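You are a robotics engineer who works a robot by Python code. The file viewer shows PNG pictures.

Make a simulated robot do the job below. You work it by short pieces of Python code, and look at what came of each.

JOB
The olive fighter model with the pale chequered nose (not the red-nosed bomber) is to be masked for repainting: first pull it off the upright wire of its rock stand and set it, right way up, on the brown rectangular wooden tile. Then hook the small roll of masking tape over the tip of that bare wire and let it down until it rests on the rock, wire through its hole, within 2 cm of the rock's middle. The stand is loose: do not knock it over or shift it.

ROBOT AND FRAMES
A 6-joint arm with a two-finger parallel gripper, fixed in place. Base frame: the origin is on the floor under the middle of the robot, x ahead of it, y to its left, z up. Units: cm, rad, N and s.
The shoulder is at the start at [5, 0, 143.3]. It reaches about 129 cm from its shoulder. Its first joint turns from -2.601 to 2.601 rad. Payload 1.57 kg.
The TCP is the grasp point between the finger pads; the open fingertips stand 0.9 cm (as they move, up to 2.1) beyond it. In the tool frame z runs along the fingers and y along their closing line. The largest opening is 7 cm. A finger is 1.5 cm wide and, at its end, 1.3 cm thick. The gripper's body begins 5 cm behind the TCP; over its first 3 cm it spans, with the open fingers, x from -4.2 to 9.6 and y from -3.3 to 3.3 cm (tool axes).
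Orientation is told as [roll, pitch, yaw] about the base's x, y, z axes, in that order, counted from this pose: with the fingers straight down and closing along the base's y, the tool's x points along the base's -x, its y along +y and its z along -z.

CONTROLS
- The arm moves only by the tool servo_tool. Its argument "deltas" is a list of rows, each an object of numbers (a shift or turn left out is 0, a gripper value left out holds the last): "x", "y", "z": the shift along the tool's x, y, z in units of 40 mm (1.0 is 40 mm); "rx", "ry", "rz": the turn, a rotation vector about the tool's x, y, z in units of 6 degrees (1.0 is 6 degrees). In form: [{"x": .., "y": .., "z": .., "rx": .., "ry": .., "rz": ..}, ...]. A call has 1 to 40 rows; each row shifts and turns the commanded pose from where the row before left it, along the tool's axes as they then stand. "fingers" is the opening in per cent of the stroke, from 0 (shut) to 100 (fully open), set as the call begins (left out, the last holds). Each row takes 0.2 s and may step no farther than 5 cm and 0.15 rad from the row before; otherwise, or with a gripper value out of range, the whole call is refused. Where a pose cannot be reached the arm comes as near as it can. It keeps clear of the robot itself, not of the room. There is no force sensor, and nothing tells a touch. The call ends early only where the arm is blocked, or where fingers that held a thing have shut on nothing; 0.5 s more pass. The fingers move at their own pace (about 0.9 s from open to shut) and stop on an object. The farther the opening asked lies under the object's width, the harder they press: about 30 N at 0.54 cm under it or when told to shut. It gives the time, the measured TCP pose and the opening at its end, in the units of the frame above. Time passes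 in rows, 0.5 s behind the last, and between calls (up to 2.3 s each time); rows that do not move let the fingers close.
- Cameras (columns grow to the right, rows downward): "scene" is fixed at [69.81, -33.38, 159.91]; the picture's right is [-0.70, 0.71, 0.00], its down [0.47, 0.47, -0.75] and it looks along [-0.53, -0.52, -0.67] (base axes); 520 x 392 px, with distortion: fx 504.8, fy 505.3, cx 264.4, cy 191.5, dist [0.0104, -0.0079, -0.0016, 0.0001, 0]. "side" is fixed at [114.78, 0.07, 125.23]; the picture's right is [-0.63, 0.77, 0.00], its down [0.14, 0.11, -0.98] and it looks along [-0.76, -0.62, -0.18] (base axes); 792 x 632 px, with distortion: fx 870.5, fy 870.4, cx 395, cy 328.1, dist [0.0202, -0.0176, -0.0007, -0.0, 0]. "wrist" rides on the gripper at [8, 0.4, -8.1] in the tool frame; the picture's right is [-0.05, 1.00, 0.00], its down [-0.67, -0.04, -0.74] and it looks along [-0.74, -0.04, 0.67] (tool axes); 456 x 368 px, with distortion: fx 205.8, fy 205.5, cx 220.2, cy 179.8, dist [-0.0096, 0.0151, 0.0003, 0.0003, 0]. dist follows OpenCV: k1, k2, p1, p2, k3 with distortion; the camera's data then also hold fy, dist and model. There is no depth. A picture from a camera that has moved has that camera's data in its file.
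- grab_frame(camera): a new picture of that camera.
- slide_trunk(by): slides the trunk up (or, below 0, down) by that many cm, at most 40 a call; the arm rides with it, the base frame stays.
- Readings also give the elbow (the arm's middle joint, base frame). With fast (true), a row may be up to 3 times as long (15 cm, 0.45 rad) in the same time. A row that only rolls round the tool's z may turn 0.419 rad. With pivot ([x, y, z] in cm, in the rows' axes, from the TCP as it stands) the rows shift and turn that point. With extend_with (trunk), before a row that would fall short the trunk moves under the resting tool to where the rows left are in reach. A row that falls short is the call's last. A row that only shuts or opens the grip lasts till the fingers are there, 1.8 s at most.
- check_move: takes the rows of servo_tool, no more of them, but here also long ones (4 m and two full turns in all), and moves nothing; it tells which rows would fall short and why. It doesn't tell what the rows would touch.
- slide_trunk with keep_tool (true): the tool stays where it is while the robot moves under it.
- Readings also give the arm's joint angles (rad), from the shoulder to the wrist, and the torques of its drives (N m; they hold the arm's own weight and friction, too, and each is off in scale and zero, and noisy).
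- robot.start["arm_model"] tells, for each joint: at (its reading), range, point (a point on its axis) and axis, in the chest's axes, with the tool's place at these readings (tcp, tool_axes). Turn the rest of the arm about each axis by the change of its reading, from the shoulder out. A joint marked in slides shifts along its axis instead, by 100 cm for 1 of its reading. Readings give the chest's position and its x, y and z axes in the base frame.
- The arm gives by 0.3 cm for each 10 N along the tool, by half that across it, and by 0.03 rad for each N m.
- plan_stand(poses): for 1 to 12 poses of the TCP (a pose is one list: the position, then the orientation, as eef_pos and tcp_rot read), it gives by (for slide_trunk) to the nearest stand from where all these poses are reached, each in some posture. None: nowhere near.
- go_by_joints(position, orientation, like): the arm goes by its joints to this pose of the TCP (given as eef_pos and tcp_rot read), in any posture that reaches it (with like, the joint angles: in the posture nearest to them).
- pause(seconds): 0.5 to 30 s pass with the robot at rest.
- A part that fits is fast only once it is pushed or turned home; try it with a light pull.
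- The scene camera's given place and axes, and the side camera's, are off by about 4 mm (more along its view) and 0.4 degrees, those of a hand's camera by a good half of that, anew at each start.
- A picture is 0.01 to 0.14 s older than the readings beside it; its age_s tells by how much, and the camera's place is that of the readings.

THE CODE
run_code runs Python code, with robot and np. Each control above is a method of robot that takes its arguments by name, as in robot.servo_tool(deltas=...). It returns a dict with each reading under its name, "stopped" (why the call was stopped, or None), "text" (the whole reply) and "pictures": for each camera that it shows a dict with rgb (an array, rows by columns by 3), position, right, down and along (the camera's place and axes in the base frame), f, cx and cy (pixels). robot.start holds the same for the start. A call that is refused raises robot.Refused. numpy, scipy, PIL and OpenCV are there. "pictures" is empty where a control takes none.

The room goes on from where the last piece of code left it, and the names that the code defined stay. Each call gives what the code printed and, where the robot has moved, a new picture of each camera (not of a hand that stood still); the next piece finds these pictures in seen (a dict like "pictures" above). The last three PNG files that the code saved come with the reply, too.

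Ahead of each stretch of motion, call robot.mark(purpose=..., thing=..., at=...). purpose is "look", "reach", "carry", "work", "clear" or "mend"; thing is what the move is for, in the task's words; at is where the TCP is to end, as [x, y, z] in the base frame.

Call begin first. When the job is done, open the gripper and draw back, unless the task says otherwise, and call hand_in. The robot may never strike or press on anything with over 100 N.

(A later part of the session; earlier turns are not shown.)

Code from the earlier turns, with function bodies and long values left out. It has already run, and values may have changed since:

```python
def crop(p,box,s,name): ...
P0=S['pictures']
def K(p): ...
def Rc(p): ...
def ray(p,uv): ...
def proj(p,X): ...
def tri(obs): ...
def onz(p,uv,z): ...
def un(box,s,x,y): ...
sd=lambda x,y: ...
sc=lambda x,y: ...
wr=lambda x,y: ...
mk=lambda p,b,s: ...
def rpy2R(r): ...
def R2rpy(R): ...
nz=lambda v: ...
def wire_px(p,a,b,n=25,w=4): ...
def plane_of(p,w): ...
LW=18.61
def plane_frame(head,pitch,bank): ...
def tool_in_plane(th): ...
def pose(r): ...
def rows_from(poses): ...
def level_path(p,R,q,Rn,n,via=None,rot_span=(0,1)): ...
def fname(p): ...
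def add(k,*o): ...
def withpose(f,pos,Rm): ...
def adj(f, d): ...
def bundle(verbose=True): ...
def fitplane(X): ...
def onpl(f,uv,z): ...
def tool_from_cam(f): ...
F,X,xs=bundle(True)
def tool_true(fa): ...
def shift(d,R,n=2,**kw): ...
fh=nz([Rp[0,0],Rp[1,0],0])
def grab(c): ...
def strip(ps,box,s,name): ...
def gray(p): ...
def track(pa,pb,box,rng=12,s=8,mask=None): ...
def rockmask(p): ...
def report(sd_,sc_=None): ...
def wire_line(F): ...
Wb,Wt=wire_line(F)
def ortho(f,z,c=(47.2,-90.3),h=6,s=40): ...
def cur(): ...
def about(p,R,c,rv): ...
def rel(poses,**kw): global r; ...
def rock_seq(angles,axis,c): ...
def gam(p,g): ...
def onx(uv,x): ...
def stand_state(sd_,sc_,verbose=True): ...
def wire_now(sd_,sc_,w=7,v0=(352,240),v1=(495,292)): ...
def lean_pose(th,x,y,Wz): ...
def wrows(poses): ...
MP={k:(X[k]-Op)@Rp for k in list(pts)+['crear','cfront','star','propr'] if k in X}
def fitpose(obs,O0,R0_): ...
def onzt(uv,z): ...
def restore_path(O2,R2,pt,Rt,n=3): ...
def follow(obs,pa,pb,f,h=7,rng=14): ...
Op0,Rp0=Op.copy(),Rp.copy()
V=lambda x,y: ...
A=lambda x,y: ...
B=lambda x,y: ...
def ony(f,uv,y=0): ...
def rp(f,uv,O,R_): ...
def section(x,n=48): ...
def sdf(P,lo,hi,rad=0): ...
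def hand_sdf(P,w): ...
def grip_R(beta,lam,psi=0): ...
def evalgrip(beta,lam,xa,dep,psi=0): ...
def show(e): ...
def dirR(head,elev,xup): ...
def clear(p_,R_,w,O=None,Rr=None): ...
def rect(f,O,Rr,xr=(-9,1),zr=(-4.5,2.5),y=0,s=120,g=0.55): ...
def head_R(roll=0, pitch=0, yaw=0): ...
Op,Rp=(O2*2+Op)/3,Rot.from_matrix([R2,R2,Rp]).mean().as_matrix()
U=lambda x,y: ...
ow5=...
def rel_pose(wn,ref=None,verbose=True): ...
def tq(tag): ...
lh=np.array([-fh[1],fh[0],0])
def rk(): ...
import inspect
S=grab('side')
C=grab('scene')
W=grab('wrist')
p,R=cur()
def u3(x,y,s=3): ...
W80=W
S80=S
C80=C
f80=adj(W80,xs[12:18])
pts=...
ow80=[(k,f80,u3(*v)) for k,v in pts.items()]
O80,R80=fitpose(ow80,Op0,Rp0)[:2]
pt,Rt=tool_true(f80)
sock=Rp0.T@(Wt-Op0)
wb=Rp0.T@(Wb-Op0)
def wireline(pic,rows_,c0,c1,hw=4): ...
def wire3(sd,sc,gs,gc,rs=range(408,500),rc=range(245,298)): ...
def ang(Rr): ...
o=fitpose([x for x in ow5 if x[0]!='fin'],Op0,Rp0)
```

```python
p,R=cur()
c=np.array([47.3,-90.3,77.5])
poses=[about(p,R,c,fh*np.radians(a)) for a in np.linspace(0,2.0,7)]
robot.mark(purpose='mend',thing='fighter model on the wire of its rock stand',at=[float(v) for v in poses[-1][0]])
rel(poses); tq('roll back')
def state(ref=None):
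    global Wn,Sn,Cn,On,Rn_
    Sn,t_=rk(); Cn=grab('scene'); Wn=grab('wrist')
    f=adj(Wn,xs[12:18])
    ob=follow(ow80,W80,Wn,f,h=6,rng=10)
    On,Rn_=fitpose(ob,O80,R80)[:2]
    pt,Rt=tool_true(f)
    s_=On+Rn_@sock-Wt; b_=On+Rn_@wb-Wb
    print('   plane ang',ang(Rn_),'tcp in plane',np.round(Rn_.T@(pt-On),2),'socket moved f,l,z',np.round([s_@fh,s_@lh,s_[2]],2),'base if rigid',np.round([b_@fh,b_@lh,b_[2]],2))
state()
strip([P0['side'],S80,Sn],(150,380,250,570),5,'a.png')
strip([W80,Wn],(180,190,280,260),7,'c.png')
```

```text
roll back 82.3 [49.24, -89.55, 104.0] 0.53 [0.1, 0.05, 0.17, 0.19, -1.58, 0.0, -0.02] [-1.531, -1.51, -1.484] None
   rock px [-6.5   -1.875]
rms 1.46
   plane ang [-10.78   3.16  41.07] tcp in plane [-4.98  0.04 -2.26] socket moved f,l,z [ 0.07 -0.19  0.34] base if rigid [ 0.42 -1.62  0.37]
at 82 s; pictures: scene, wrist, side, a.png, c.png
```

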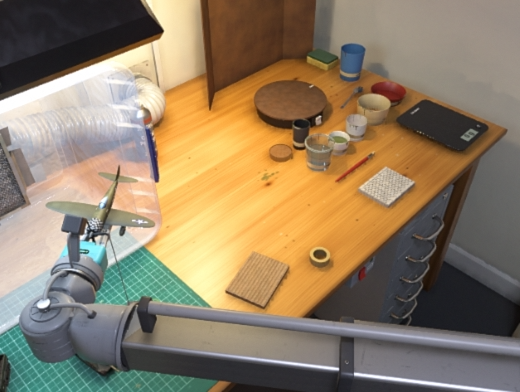

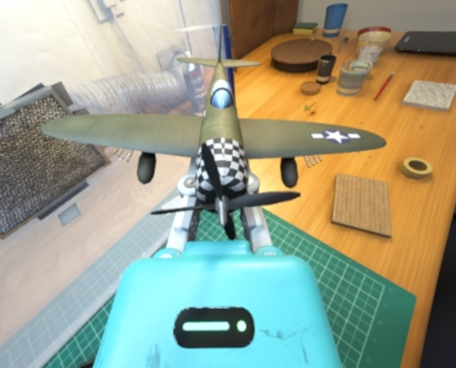

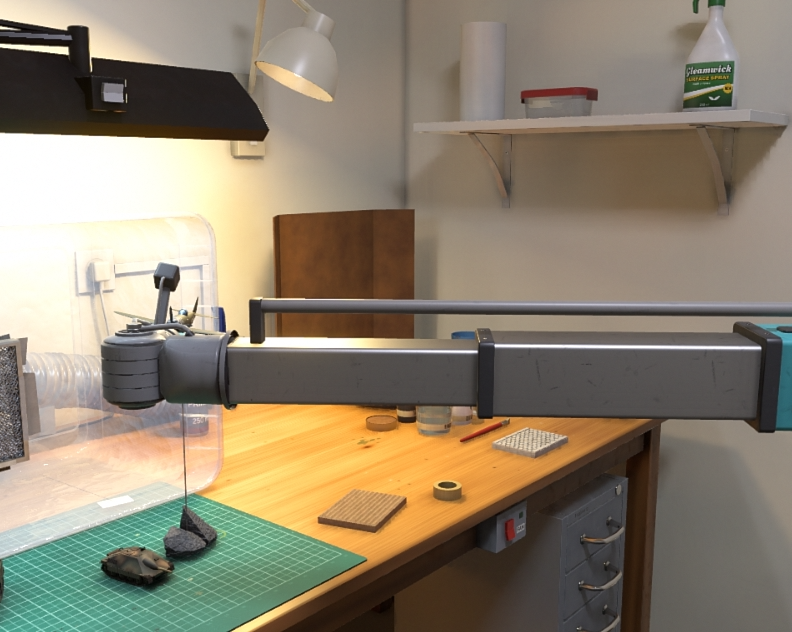

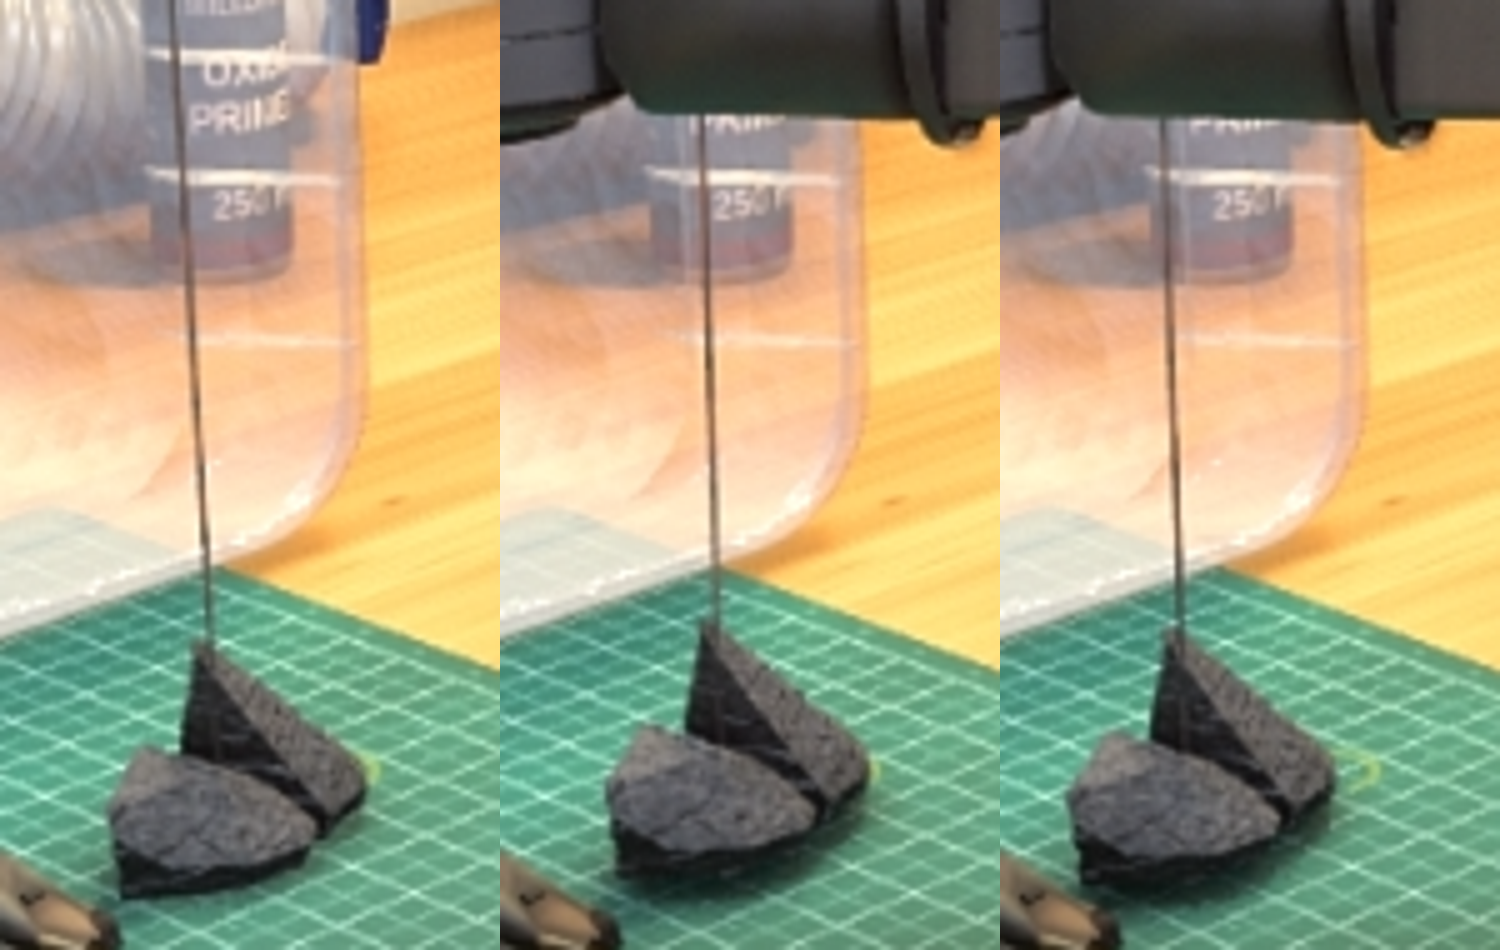

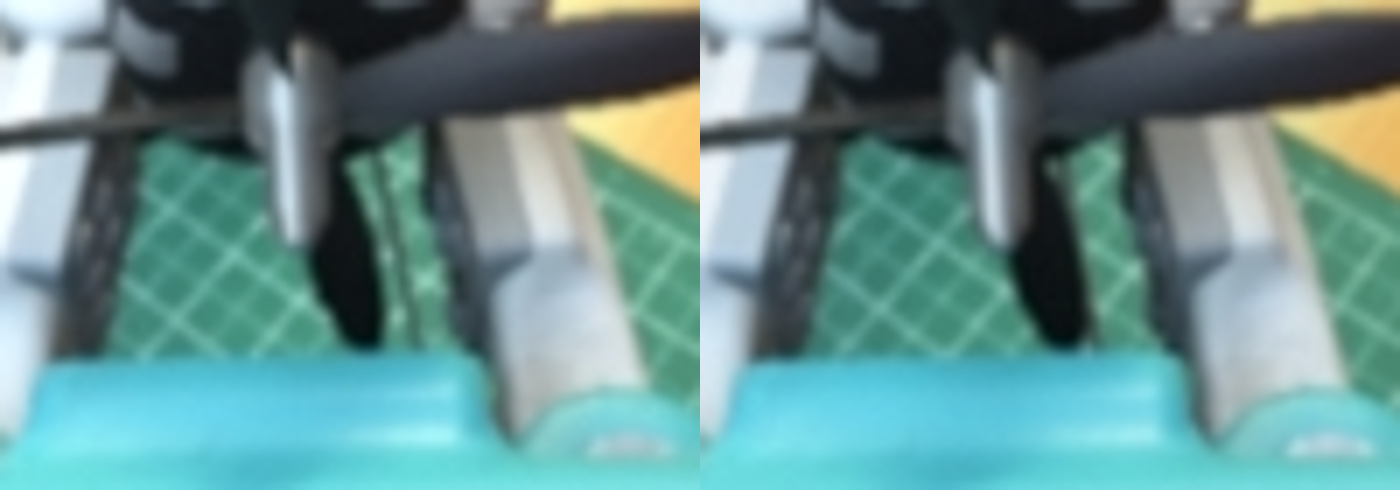

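```python
strip([P0['scene'],C80,Cn],(105,270,165,315),9,'b.png')
strip([P0['side'],S80,Sn],(160,495,230,565),7,'a.png')
for d in (fh,lh,np.array([0,0,1.])):
    print(np.round(proj(F['scene'],Wb+d)-proj(F['scene'],Wb),2),np.round(proj(F['side'],Wb+d)-proj(F['side'],Wb),2))
print(proj(F['scene'],Wb),proj(F['side'],Wb))
for i in range(3): rk()
```

```text
[[-1.41  4.45]] [[-1.61  2.93]]
[[5.22 0.31]] [[ 7.56 -0.06]]
[[-0.93 -3.17]] [[-0.31 -7.12]]
[[133.29099019 305.02279706]] [[191.62247142 509.72737298]]
   rock px [-6.5   -1.875]
   rock px [-6.5   -1.875]
   rock px [-6.5   -1.875]
at 82 s; pictures: b.png, a.png
```

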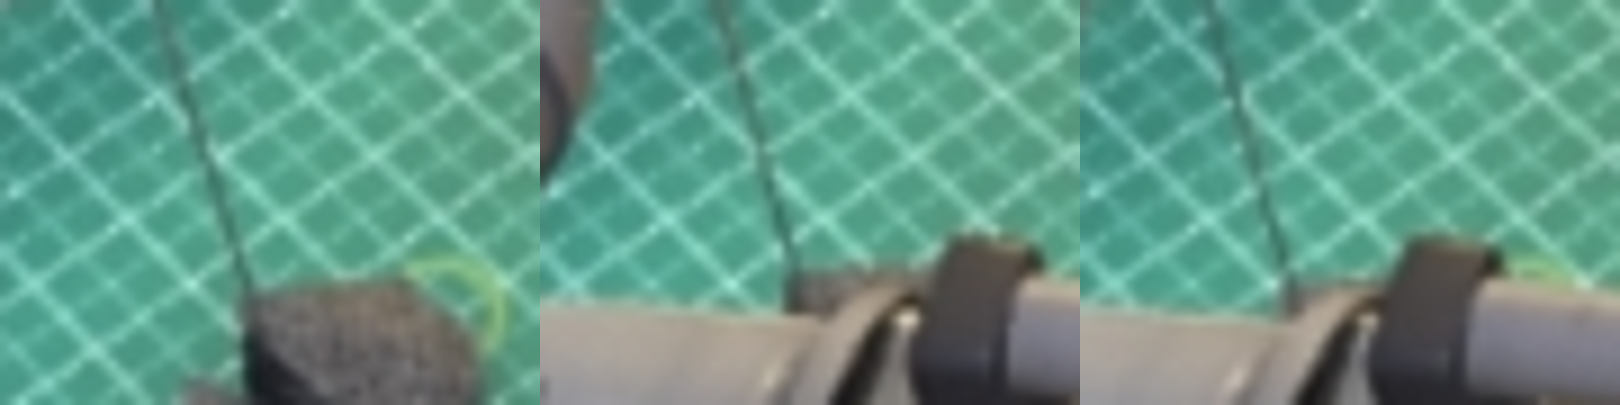

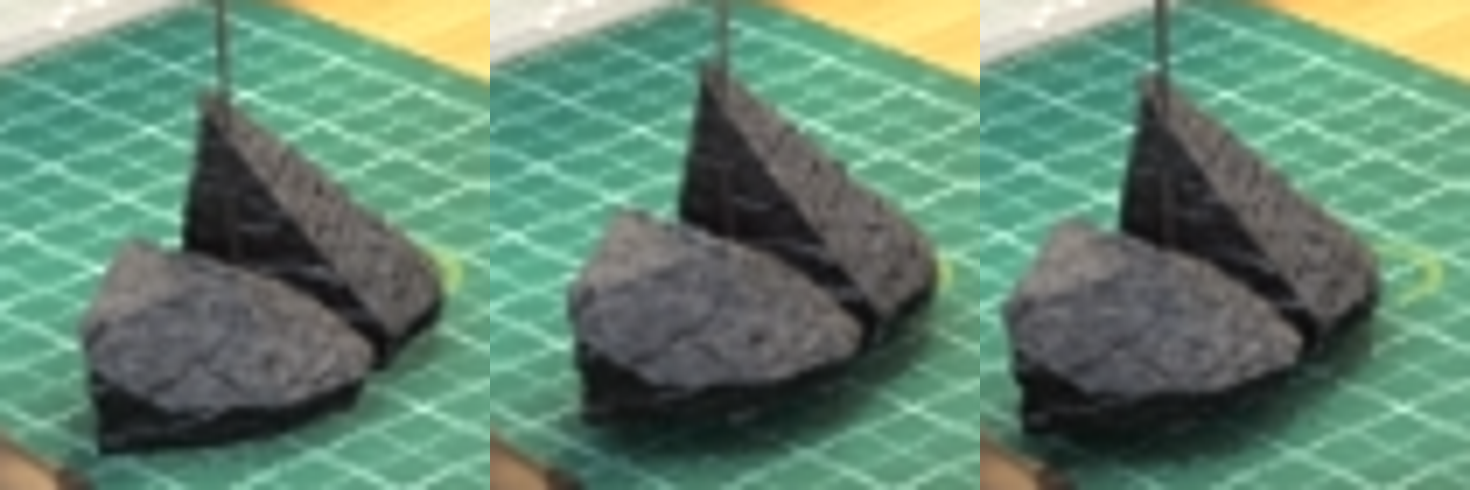

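```python
p,R=cur()
wc=p-LW*R[:,2]
poses=[]
for s_ in [0,0.08,0.25,0.5,0.75,0.92,1.0]:
    q,Rq=about(p,R,wc,lh*np.radians(0.6*s_))
    poses.append((q+lh*0.86*s_,Rq))
print(poses[-1][0]-p)
robot.mark(purpose='mend',thing='rock stand',at=[float(v) for v in poses[-1][0]])
rel(poses); tq('over place')
state()
strip([P0['scene'],Cn],(105,270,165,315),9,'b.png')
strip([P0['side'],Sn],(160,495,230,565),7,'a.png')
strip([W80,Wn],(180,190,280,260),7,'c.png')
```

```text
[-0.56405024  0.64922414  0.19476767]
over place 83.9 [48.53, -88.96, 103.93] 0.53 [0.65, 0.11, -0.23, -0.15, -1.73, 0.1, 0.03] [-1.541, -1.508, -1.489] None
   rock px [-0.5  -3.75]
rms 1.3
   plane ang [-10.12   2.73  41.11] tcp in plane [-4.95  0.02 -2.22] socket moved f,l,z [0.06 0.78 0.49] base if rigid [ 0.23 -0.37  0.51]
at 84 s; pictures: scene, wrist, side, b.png, a.png, c.png
```

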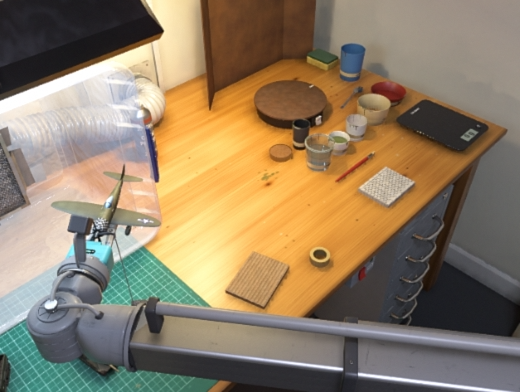

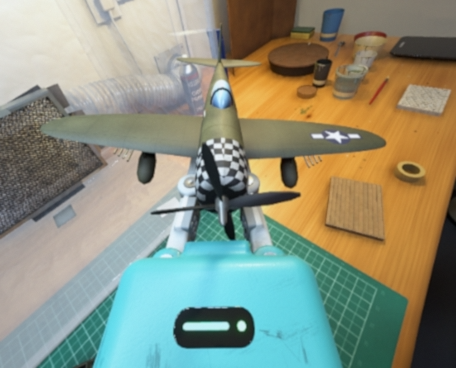

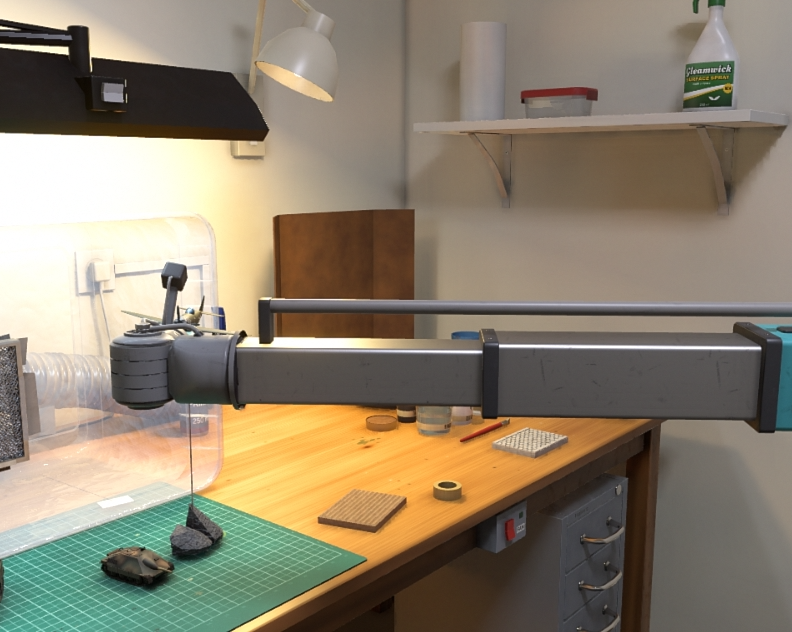

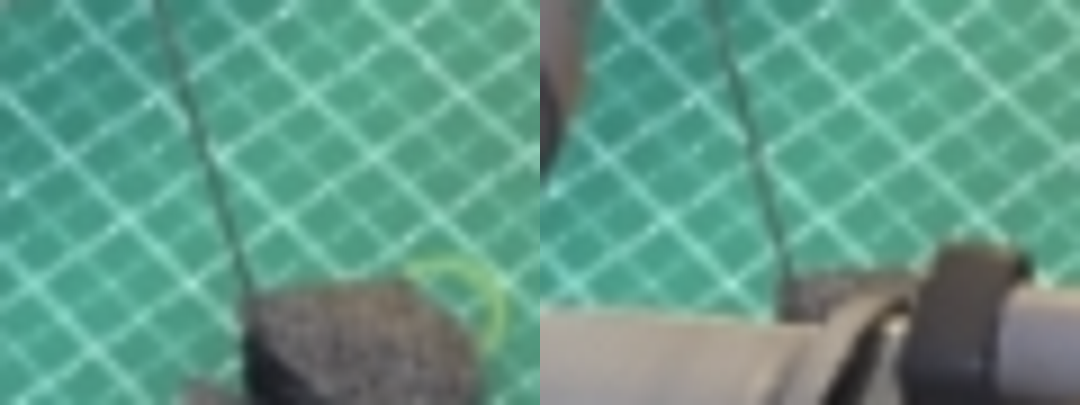

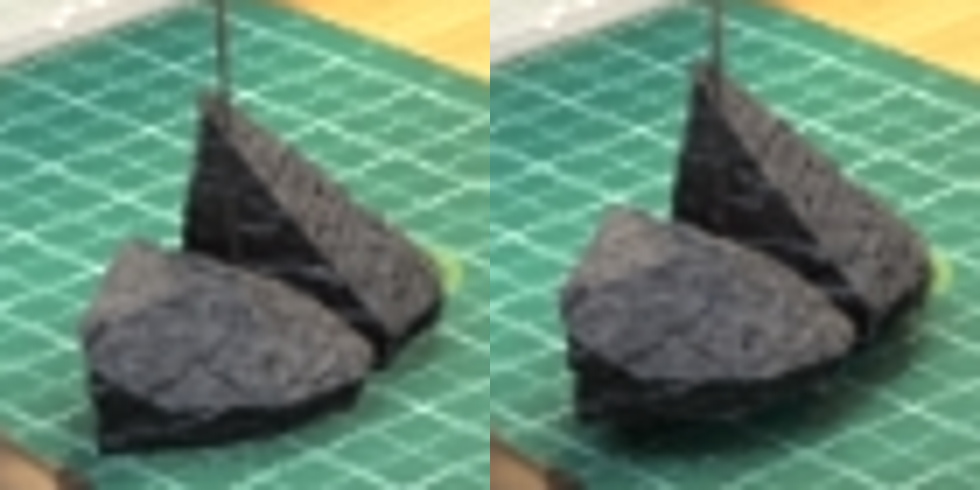

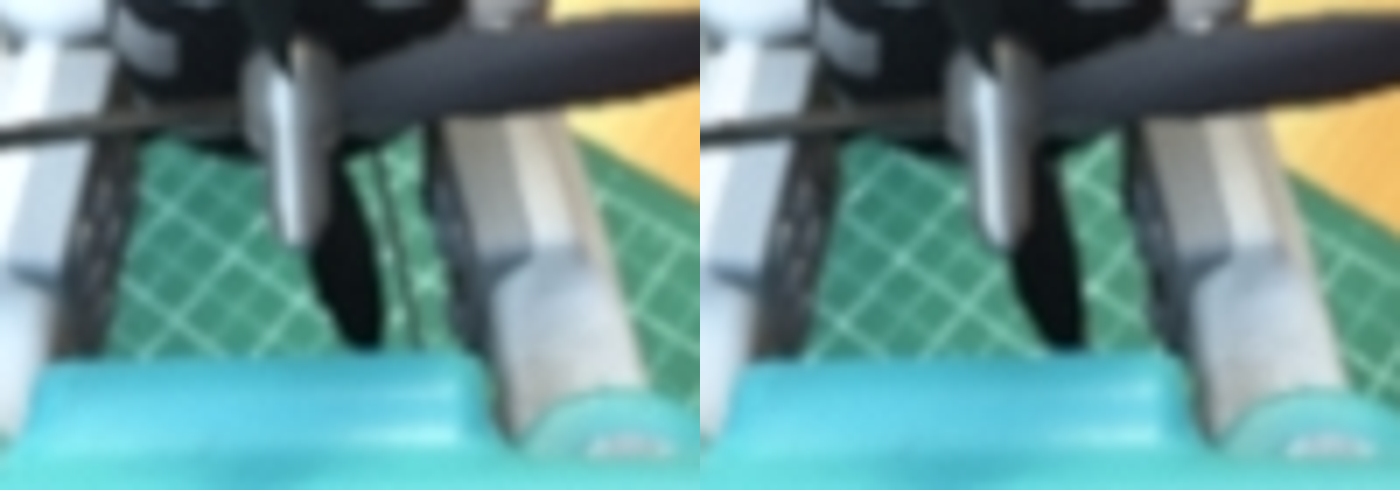

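```python
W84,S84,C84=Wn,Sn,Cn
robot.mark(purpose='work',thing='fighter model: pull it off the wire',at=[float(v) for v in cur()[0]])
r=robot.servo_tool(deltas=[{'x':0}],fingers=18.5); tq('ease')
state()
strip([P0['side'],S84,Sn],(150,380,250,570),5,'a.png')
strip([S84,Sn],(110,285,240,350),6,'b.png')
strip([W84,Wn],(30,20,400,260),2,'c.png')
```

```text
ease 84.5 [48.53, -88.99, 103.95] 1.28 [0.01, 0.08, -0.33, -0.08, -1.64, -0.01, -0.01] [-1.541, -1.508, -1.489] None
   rock px [ 4.75  -2.875]
rms 2.35
   plane ang [-10.12   2.46  40.76] tcp in plane [-5.07 -0.11 -2.33] socket moved f,l,z [0.16 0.93 0.62] base if rigid [ 0.22 -0.23  0.63]
at 85 s; pictures: scene, wrist, side, a.png, b.png, c.png
```

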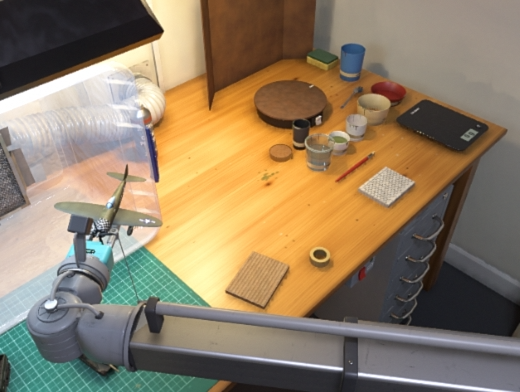

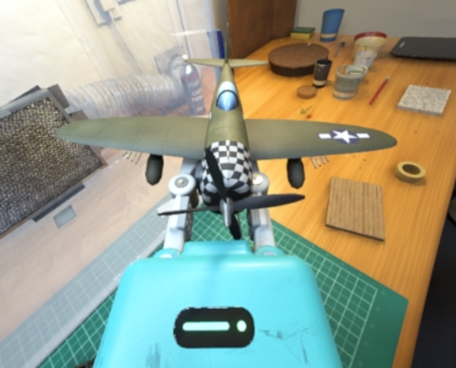

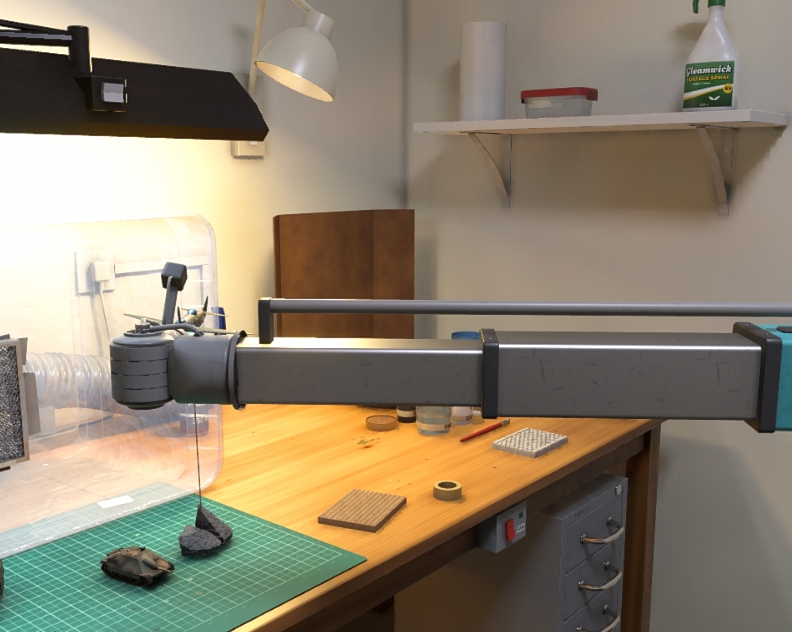

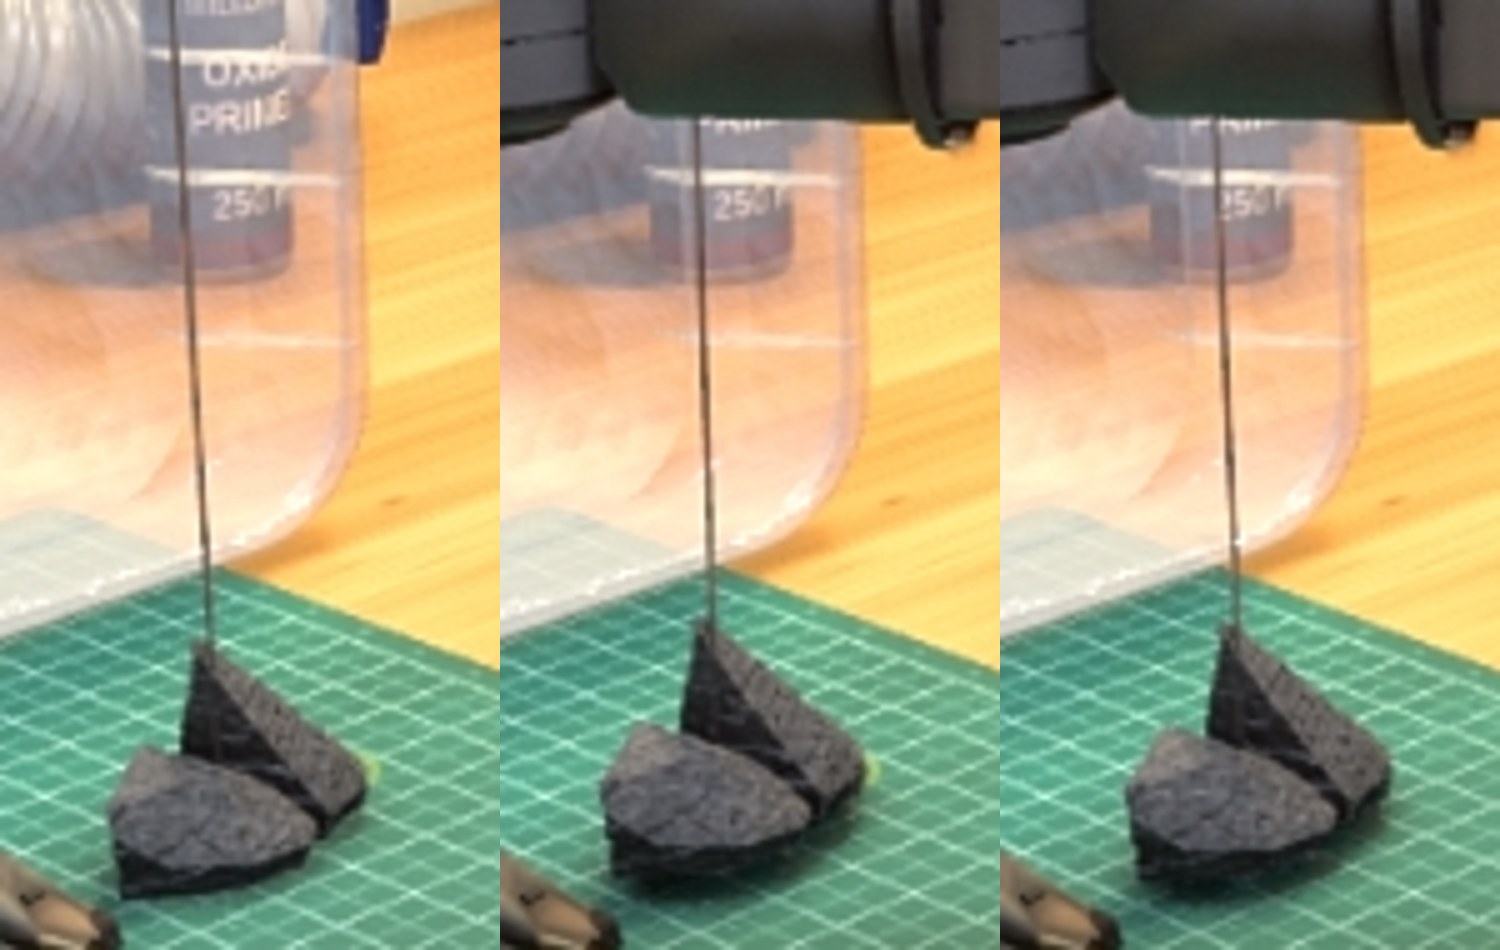

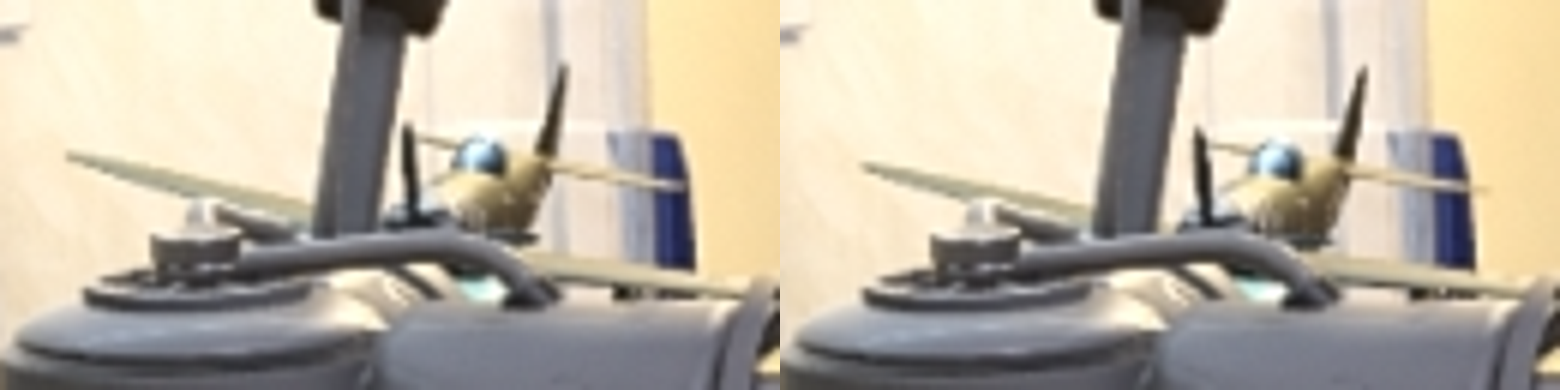

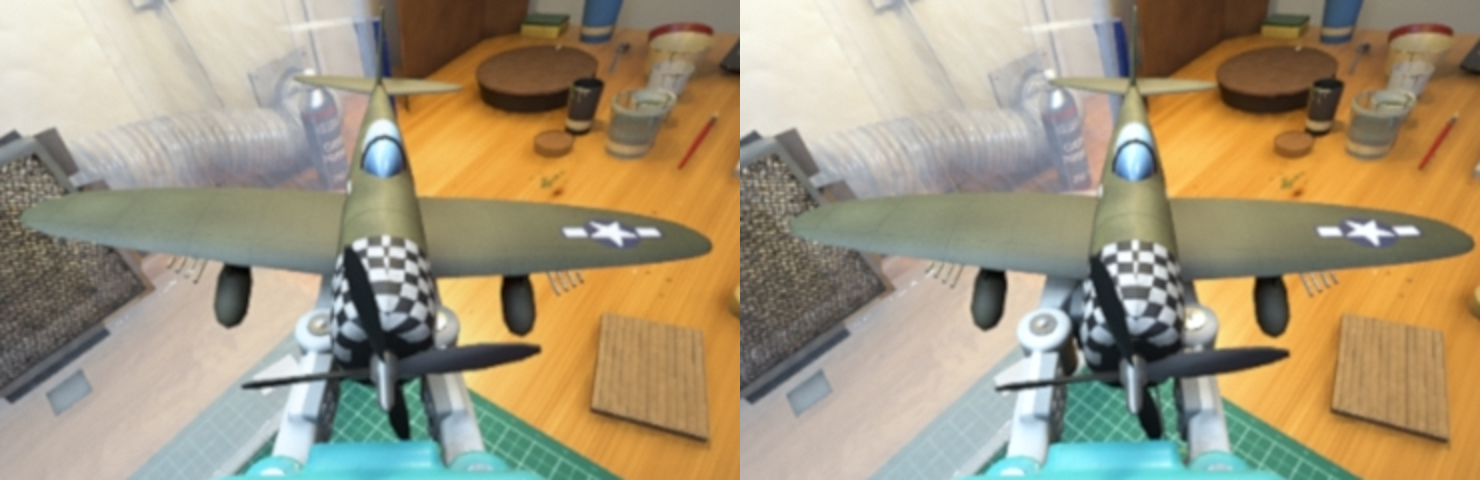

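```python
def state():
    global Wn,Sn,Cn,On,Rn_
    Sn,t_=rk(); Cn=grab('scene'); Wn=grab('wrist')
    f=adj(Wn,xs[12:18])
    ob=follow(ow80,W80,Wn,f,h=7,rng=18)
    On,Rn_=fitpose(ob,O80,R80)[:2]
    e=[np.linalg.norm(np.array(uv)-proj(c,On+Rn_@MP[k])) for k,c,uv in ob]
    if max(e)>5:
        print('   dropped',[o[0] for o,x in zip(ob,e) if x>5]); ob=[o for o,x in zip(ob,e) if x<=5]
        if len(ob)>=4: On,Rn_=fitpose(ob,O80,R80)[:2]
    pt,Rt=tool_true(f)
    s_=On+Rn_@sock-Wt; b_=On+Rn_@wb-Wb
    print('   plane ang',ang(Rn_),'hand roll',round(np.degrees(np.arcsin(Rt[2,1])),2),'tcp in plane',np.round(Rn_.T@(pt-On),2),'socket moved f,l,z',np.round([s_@fh,s_@lh,s_[2]],2),'base if rigid',np.round([b_@fh,b_@lh,b_[2]],2),'rock l',round(t_[0]/7.4,2))
state()
strip([P0['side'],S84,seen['side'],Sn],(150,380,250,570),4,'a.png')
strip([S84,Sn],(110,285,240,350),6,'b.png')
strip([W84,Wn],(160,130,300,260),5,'c.png')
```

```text
rock px [ 7.125 -3.125]
rms 2.28
   dropped ['ltip']
rms 1.75
   plane ang [-9.57  2.09 40.89] hand roll -4.84 tcp in plane [-4.95 -0.1  -2.21] socket moved f,l,z [0.04 0.89 0.49] base if rigid [-0.06 -0.04  0.5 ] rock l 0.96
at 86 s; pictures: a.png, b.png, c.png
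```

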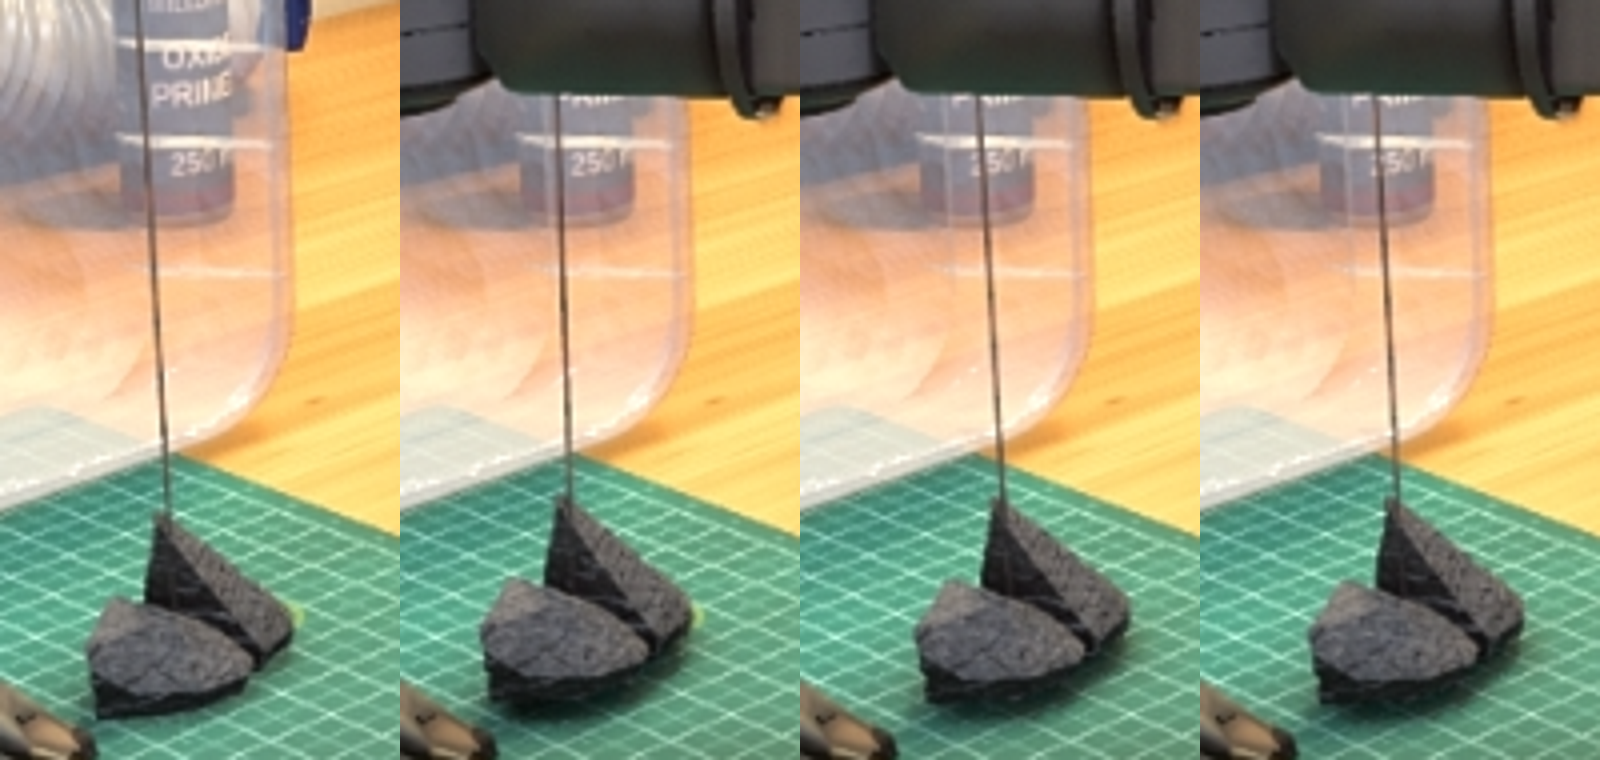

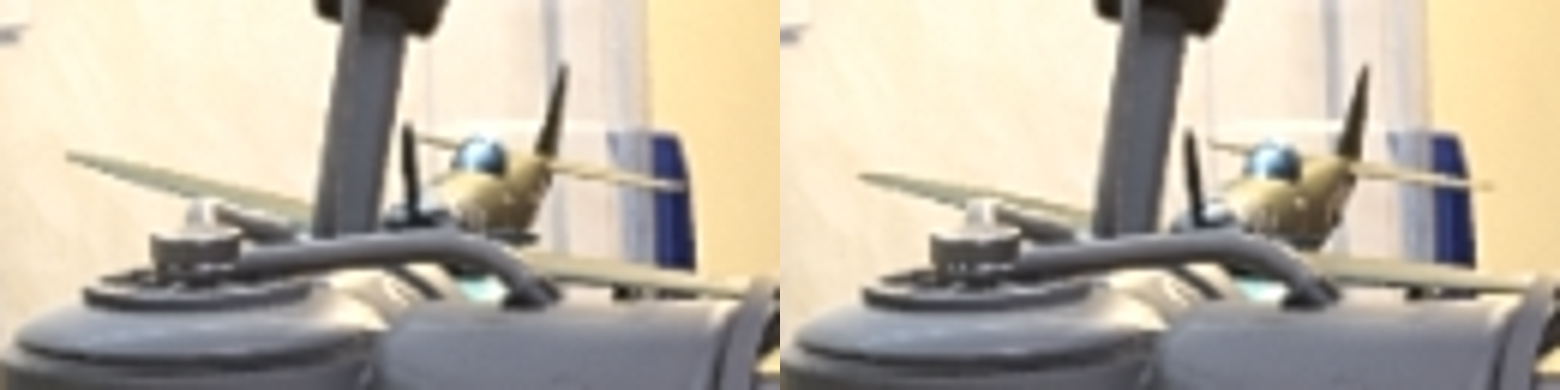

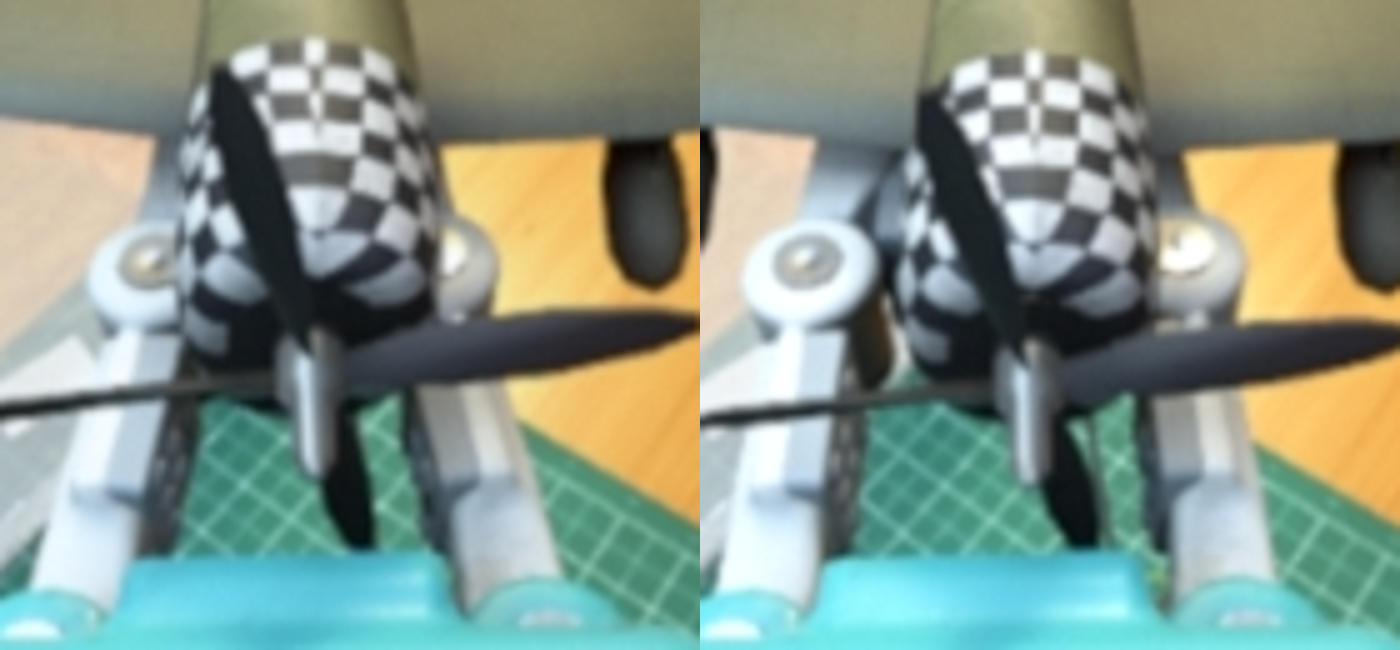

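```python
import cv2
S86,C86,W86=Sn,Cn,Wn
def tk(a,b,box,rng=14): return np.array(track(a,b,box,rng=rng))
sb={'canopy':(178,311,189,320),'fin':(194,298,201,314),'rtip':(113,316,135,327)}
cb={'canopy':(99,197,110,212),'star':(132,217,151,226),'tail':(112,172,126,186),'rtip':(46,203,62,216)}
for k,b_ in sb.items(): print('side',k,tk(P0['side'],S86,b_))
for k,b_ in cb.items(): print('scene',k,tk(P0['scene'],C86,b_))
print('side rock peak',tk(P0['side'],S86,(185,505,200,522)),'scene peak',tk(P0['scene'],C86,(130,299,141,306),8))
for nm,Xp in (('canopy',Op0+Rp0@np.array([-6.5,0,1.0])),('peak',Wb)):
    print(nm,[ (np.round(proj(F['scene'],Xp+d)-proj(F['scene'],Xp),2).ravel(),np.round(proj(F['side'],Xp+d)-proj(F['side'],Xp),2).ravel()) for d in (fh,lh,np.array([0,0,1.]))])
strip([P0['scene'],C86],(105,270,165,315),9,'b.png')
crop(P0['side'],(160,320,205,360),22,'a.png')
```

```text
side canopy [ 8.625 -3.5  ]
side fin [ 9.25  -3.375]
side rtip [ 8.   -5.25]
scene canopy [ 6.625 -1.75 ]
scene star [ 6.25  -0.625]
scene tail [ 6.875 -1.625]
scene rtip [ 6.375 -3.25 ]
side rock peak [ 7.625 -2.75 ] scene peak [ 4.625 -2.75 ]
canopy [(array([-2.01,  4.5 ]), array([-1.75,  1.32])), (array([6.39, 0.32]), array([ 7.89, -0.02])), (array([-1.4 , -4.78]), array([-0.35, -7.74]))]
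peak [(array([-1.41,  4.45]), array([-1.61,  2.93])), (array([5.22, 0.31]), array([ 7.56, -0.06])), (array([-0.93, -3.17]), array([-0.31, -7.12]))]
at 86 s; pictures: b.png, a.png
```

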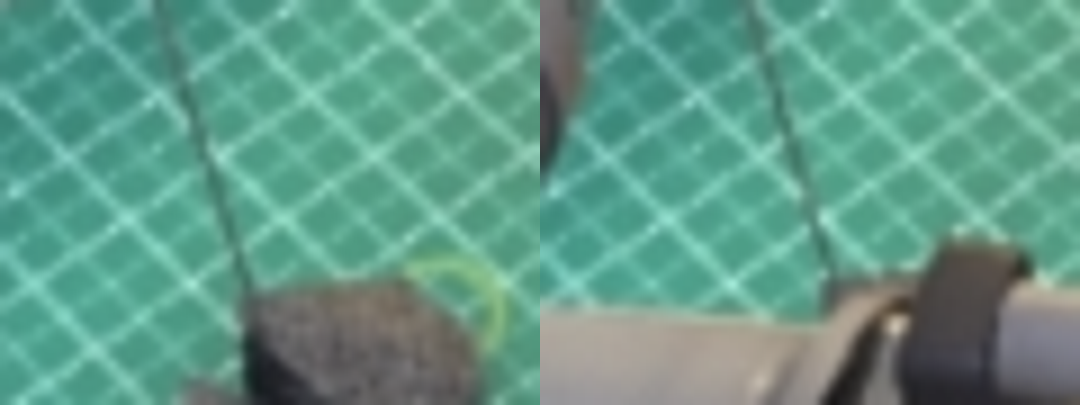

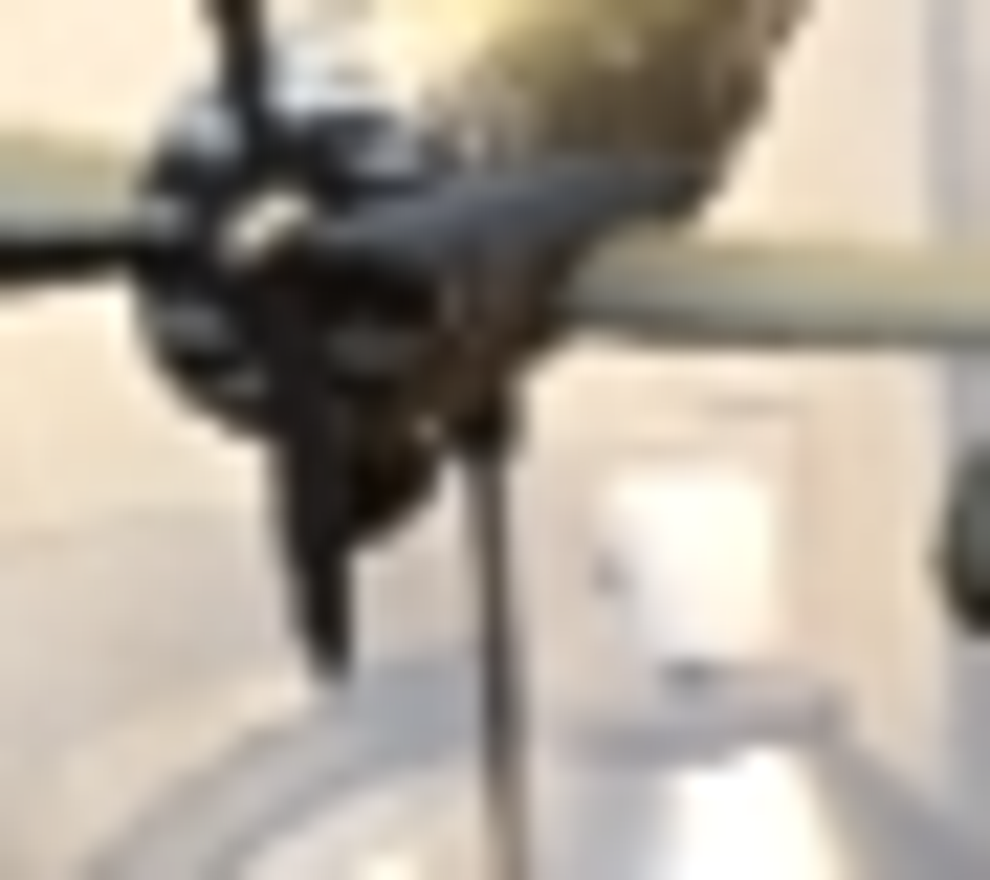

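```python
def look():
    global Sn,Cn,Wn
    Sn=grab('side'); Cn=grab('scene'); Wn=grab('wrist')
    t_=np.array(track(P0['side'],Sn,(172,507,226,548),rng=16,mask=rockmask))
    c_=tk(P0['side'],Sn,sb['canopy'],20); w_=tk(P0['side'],Sn,sb['rtip'],20); s_=tk(P0['scene'],Cn,cb['canopy'])
    A=np.array([[-1.75,7.89,-0.35],[1.32,-0.02,-7.74],[-2.01,6.39,-1.4],[4.5,0.32,-4.78]])
    d=np.linalg.lstsq(A,np.r_[c_,s_],rcond=None)[0]
    p,R=cur()
    print('   rock px',t_,'canopy px',c_,'f,l,z',np.round(d,2),'rtip px',w_,'hand roll',round(np.degrees(np.arcsin(R[2,1])),2),'elev',round(np.degrees(np.arcsin(R[2,2])),2))
p,R=cur()
poses=[]
for s_ in [0,0.08,0.25,0.5,0.75,0.92,1.0,1.0]:
    q,Rq=about(p,R,p,-R[:,2]*np.radians(2.8*s_))
    poses.append((q-lh*0.68*s_,Rq))
robot.mark(purpose='mend',thing='rock stand',at=[float(v) for v in poses[-1][0]-[0,0,0.5]])
rel(poses,fingers=0); tq('regrip')
look()
```

```text
regrip 87.2 [48.96, -89.44, 104.13] 0.5 [0.16, 0.08, 0.14, -0.15, -1.68, 0.02, 0.01] [-1.541, -1.51, -1.534] None
Traceback (most recent call last):
  File "code76", line 17, in <module>
    look()
    ~~~~^^
  File "code76", line 4, in look
    t_=np.array(track(P0['side'],Sn,(172,507,226,548),rng=16,mask=rockmask))
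                ~~~~~^^^^^^^^^^^^^^^^^^^^^^^^^^^^^^^^^^^^^^^^^^^^^^^^^^^^^^
  File "code21", line 10, in track
    M=cv2.resize(mask[y0:y1,x0:x1].astype(np.float32),None,fx=s,fy=s,interpolation=cv2.INTER_NEAREST)
                 ~~~~^^^^^^^^^^^^^
TypeError: 'function' object is not subscriptable
at 87 s; pictures: scene, wrist, side
```

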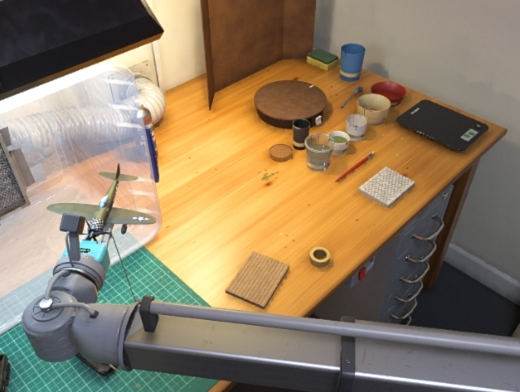

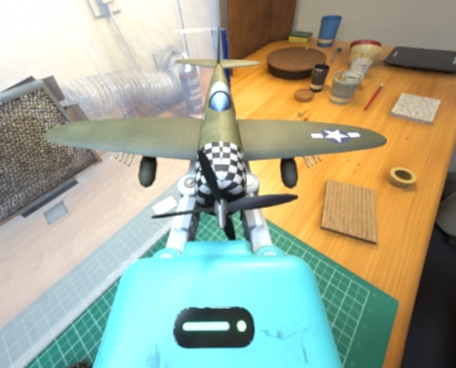

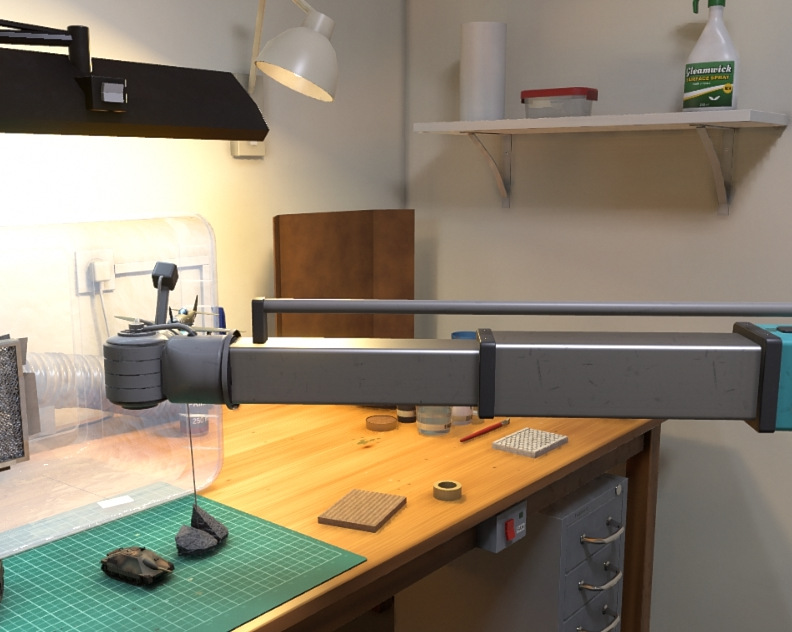

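```python
RM=rockmask(P0['side'])
def look():
    global Sn,Cn,Wn
    Sn=grab('side'); Cn=grab('scene'); Wn=grab('wrist')
    t_=np.array(track(P0['side'],Sn,(172,507,226,548),rng=16,mask=RM))
    c_=tk(P0['side'],Sn,sb['canopy'],20); w_=tk(P0['side'],Sn,sb['rtip'],20); s_=tk(P0['scene'],Cn,cb['canopy'])
    A=np.array([[-1.75,7.89,-0.35],[1.32,-0.02,-7.74],[-2.01,6.39,-1.4],[4.5,0.32,-4.78]])
    d=np.linalg.lstsq(A,np.r_[c_,s_],rcond=None)[0]
    p,R=cur()
    print('   rock px',t_,'canopy px',c_,'f,l,z',np.round(d,2),'rtip px',w_,'hand roll',round(np.degrees(np.arcsin(R[2,1])),2),'elev',round(np.degrees(np.arcsin(R[2,2])),2))
look()
print(np.array(track(P0['side'],seen['side'],(172,507,226,548),rng=16,mask=RM)))
strip([P0['scene'],Cn],(105,270,165,315),9,'b.png')
strip([P0['side'],Sn],(160,495,230,565),7,'a.png')
strip([W84,Wn],(30,20,400,260),2,'c.png')
```

```text
rock px [ 4.25 -4.  ] canopy px [-0.125 -3.75 ] f,l,z [-0.08 -0.02  0.47] rtip px [-0.5   -3.125] hand roll -2.15 elev -1.75
[ 4.25 -4.  ]
at 87 s; pictures: b.png, a.png, c.png
```

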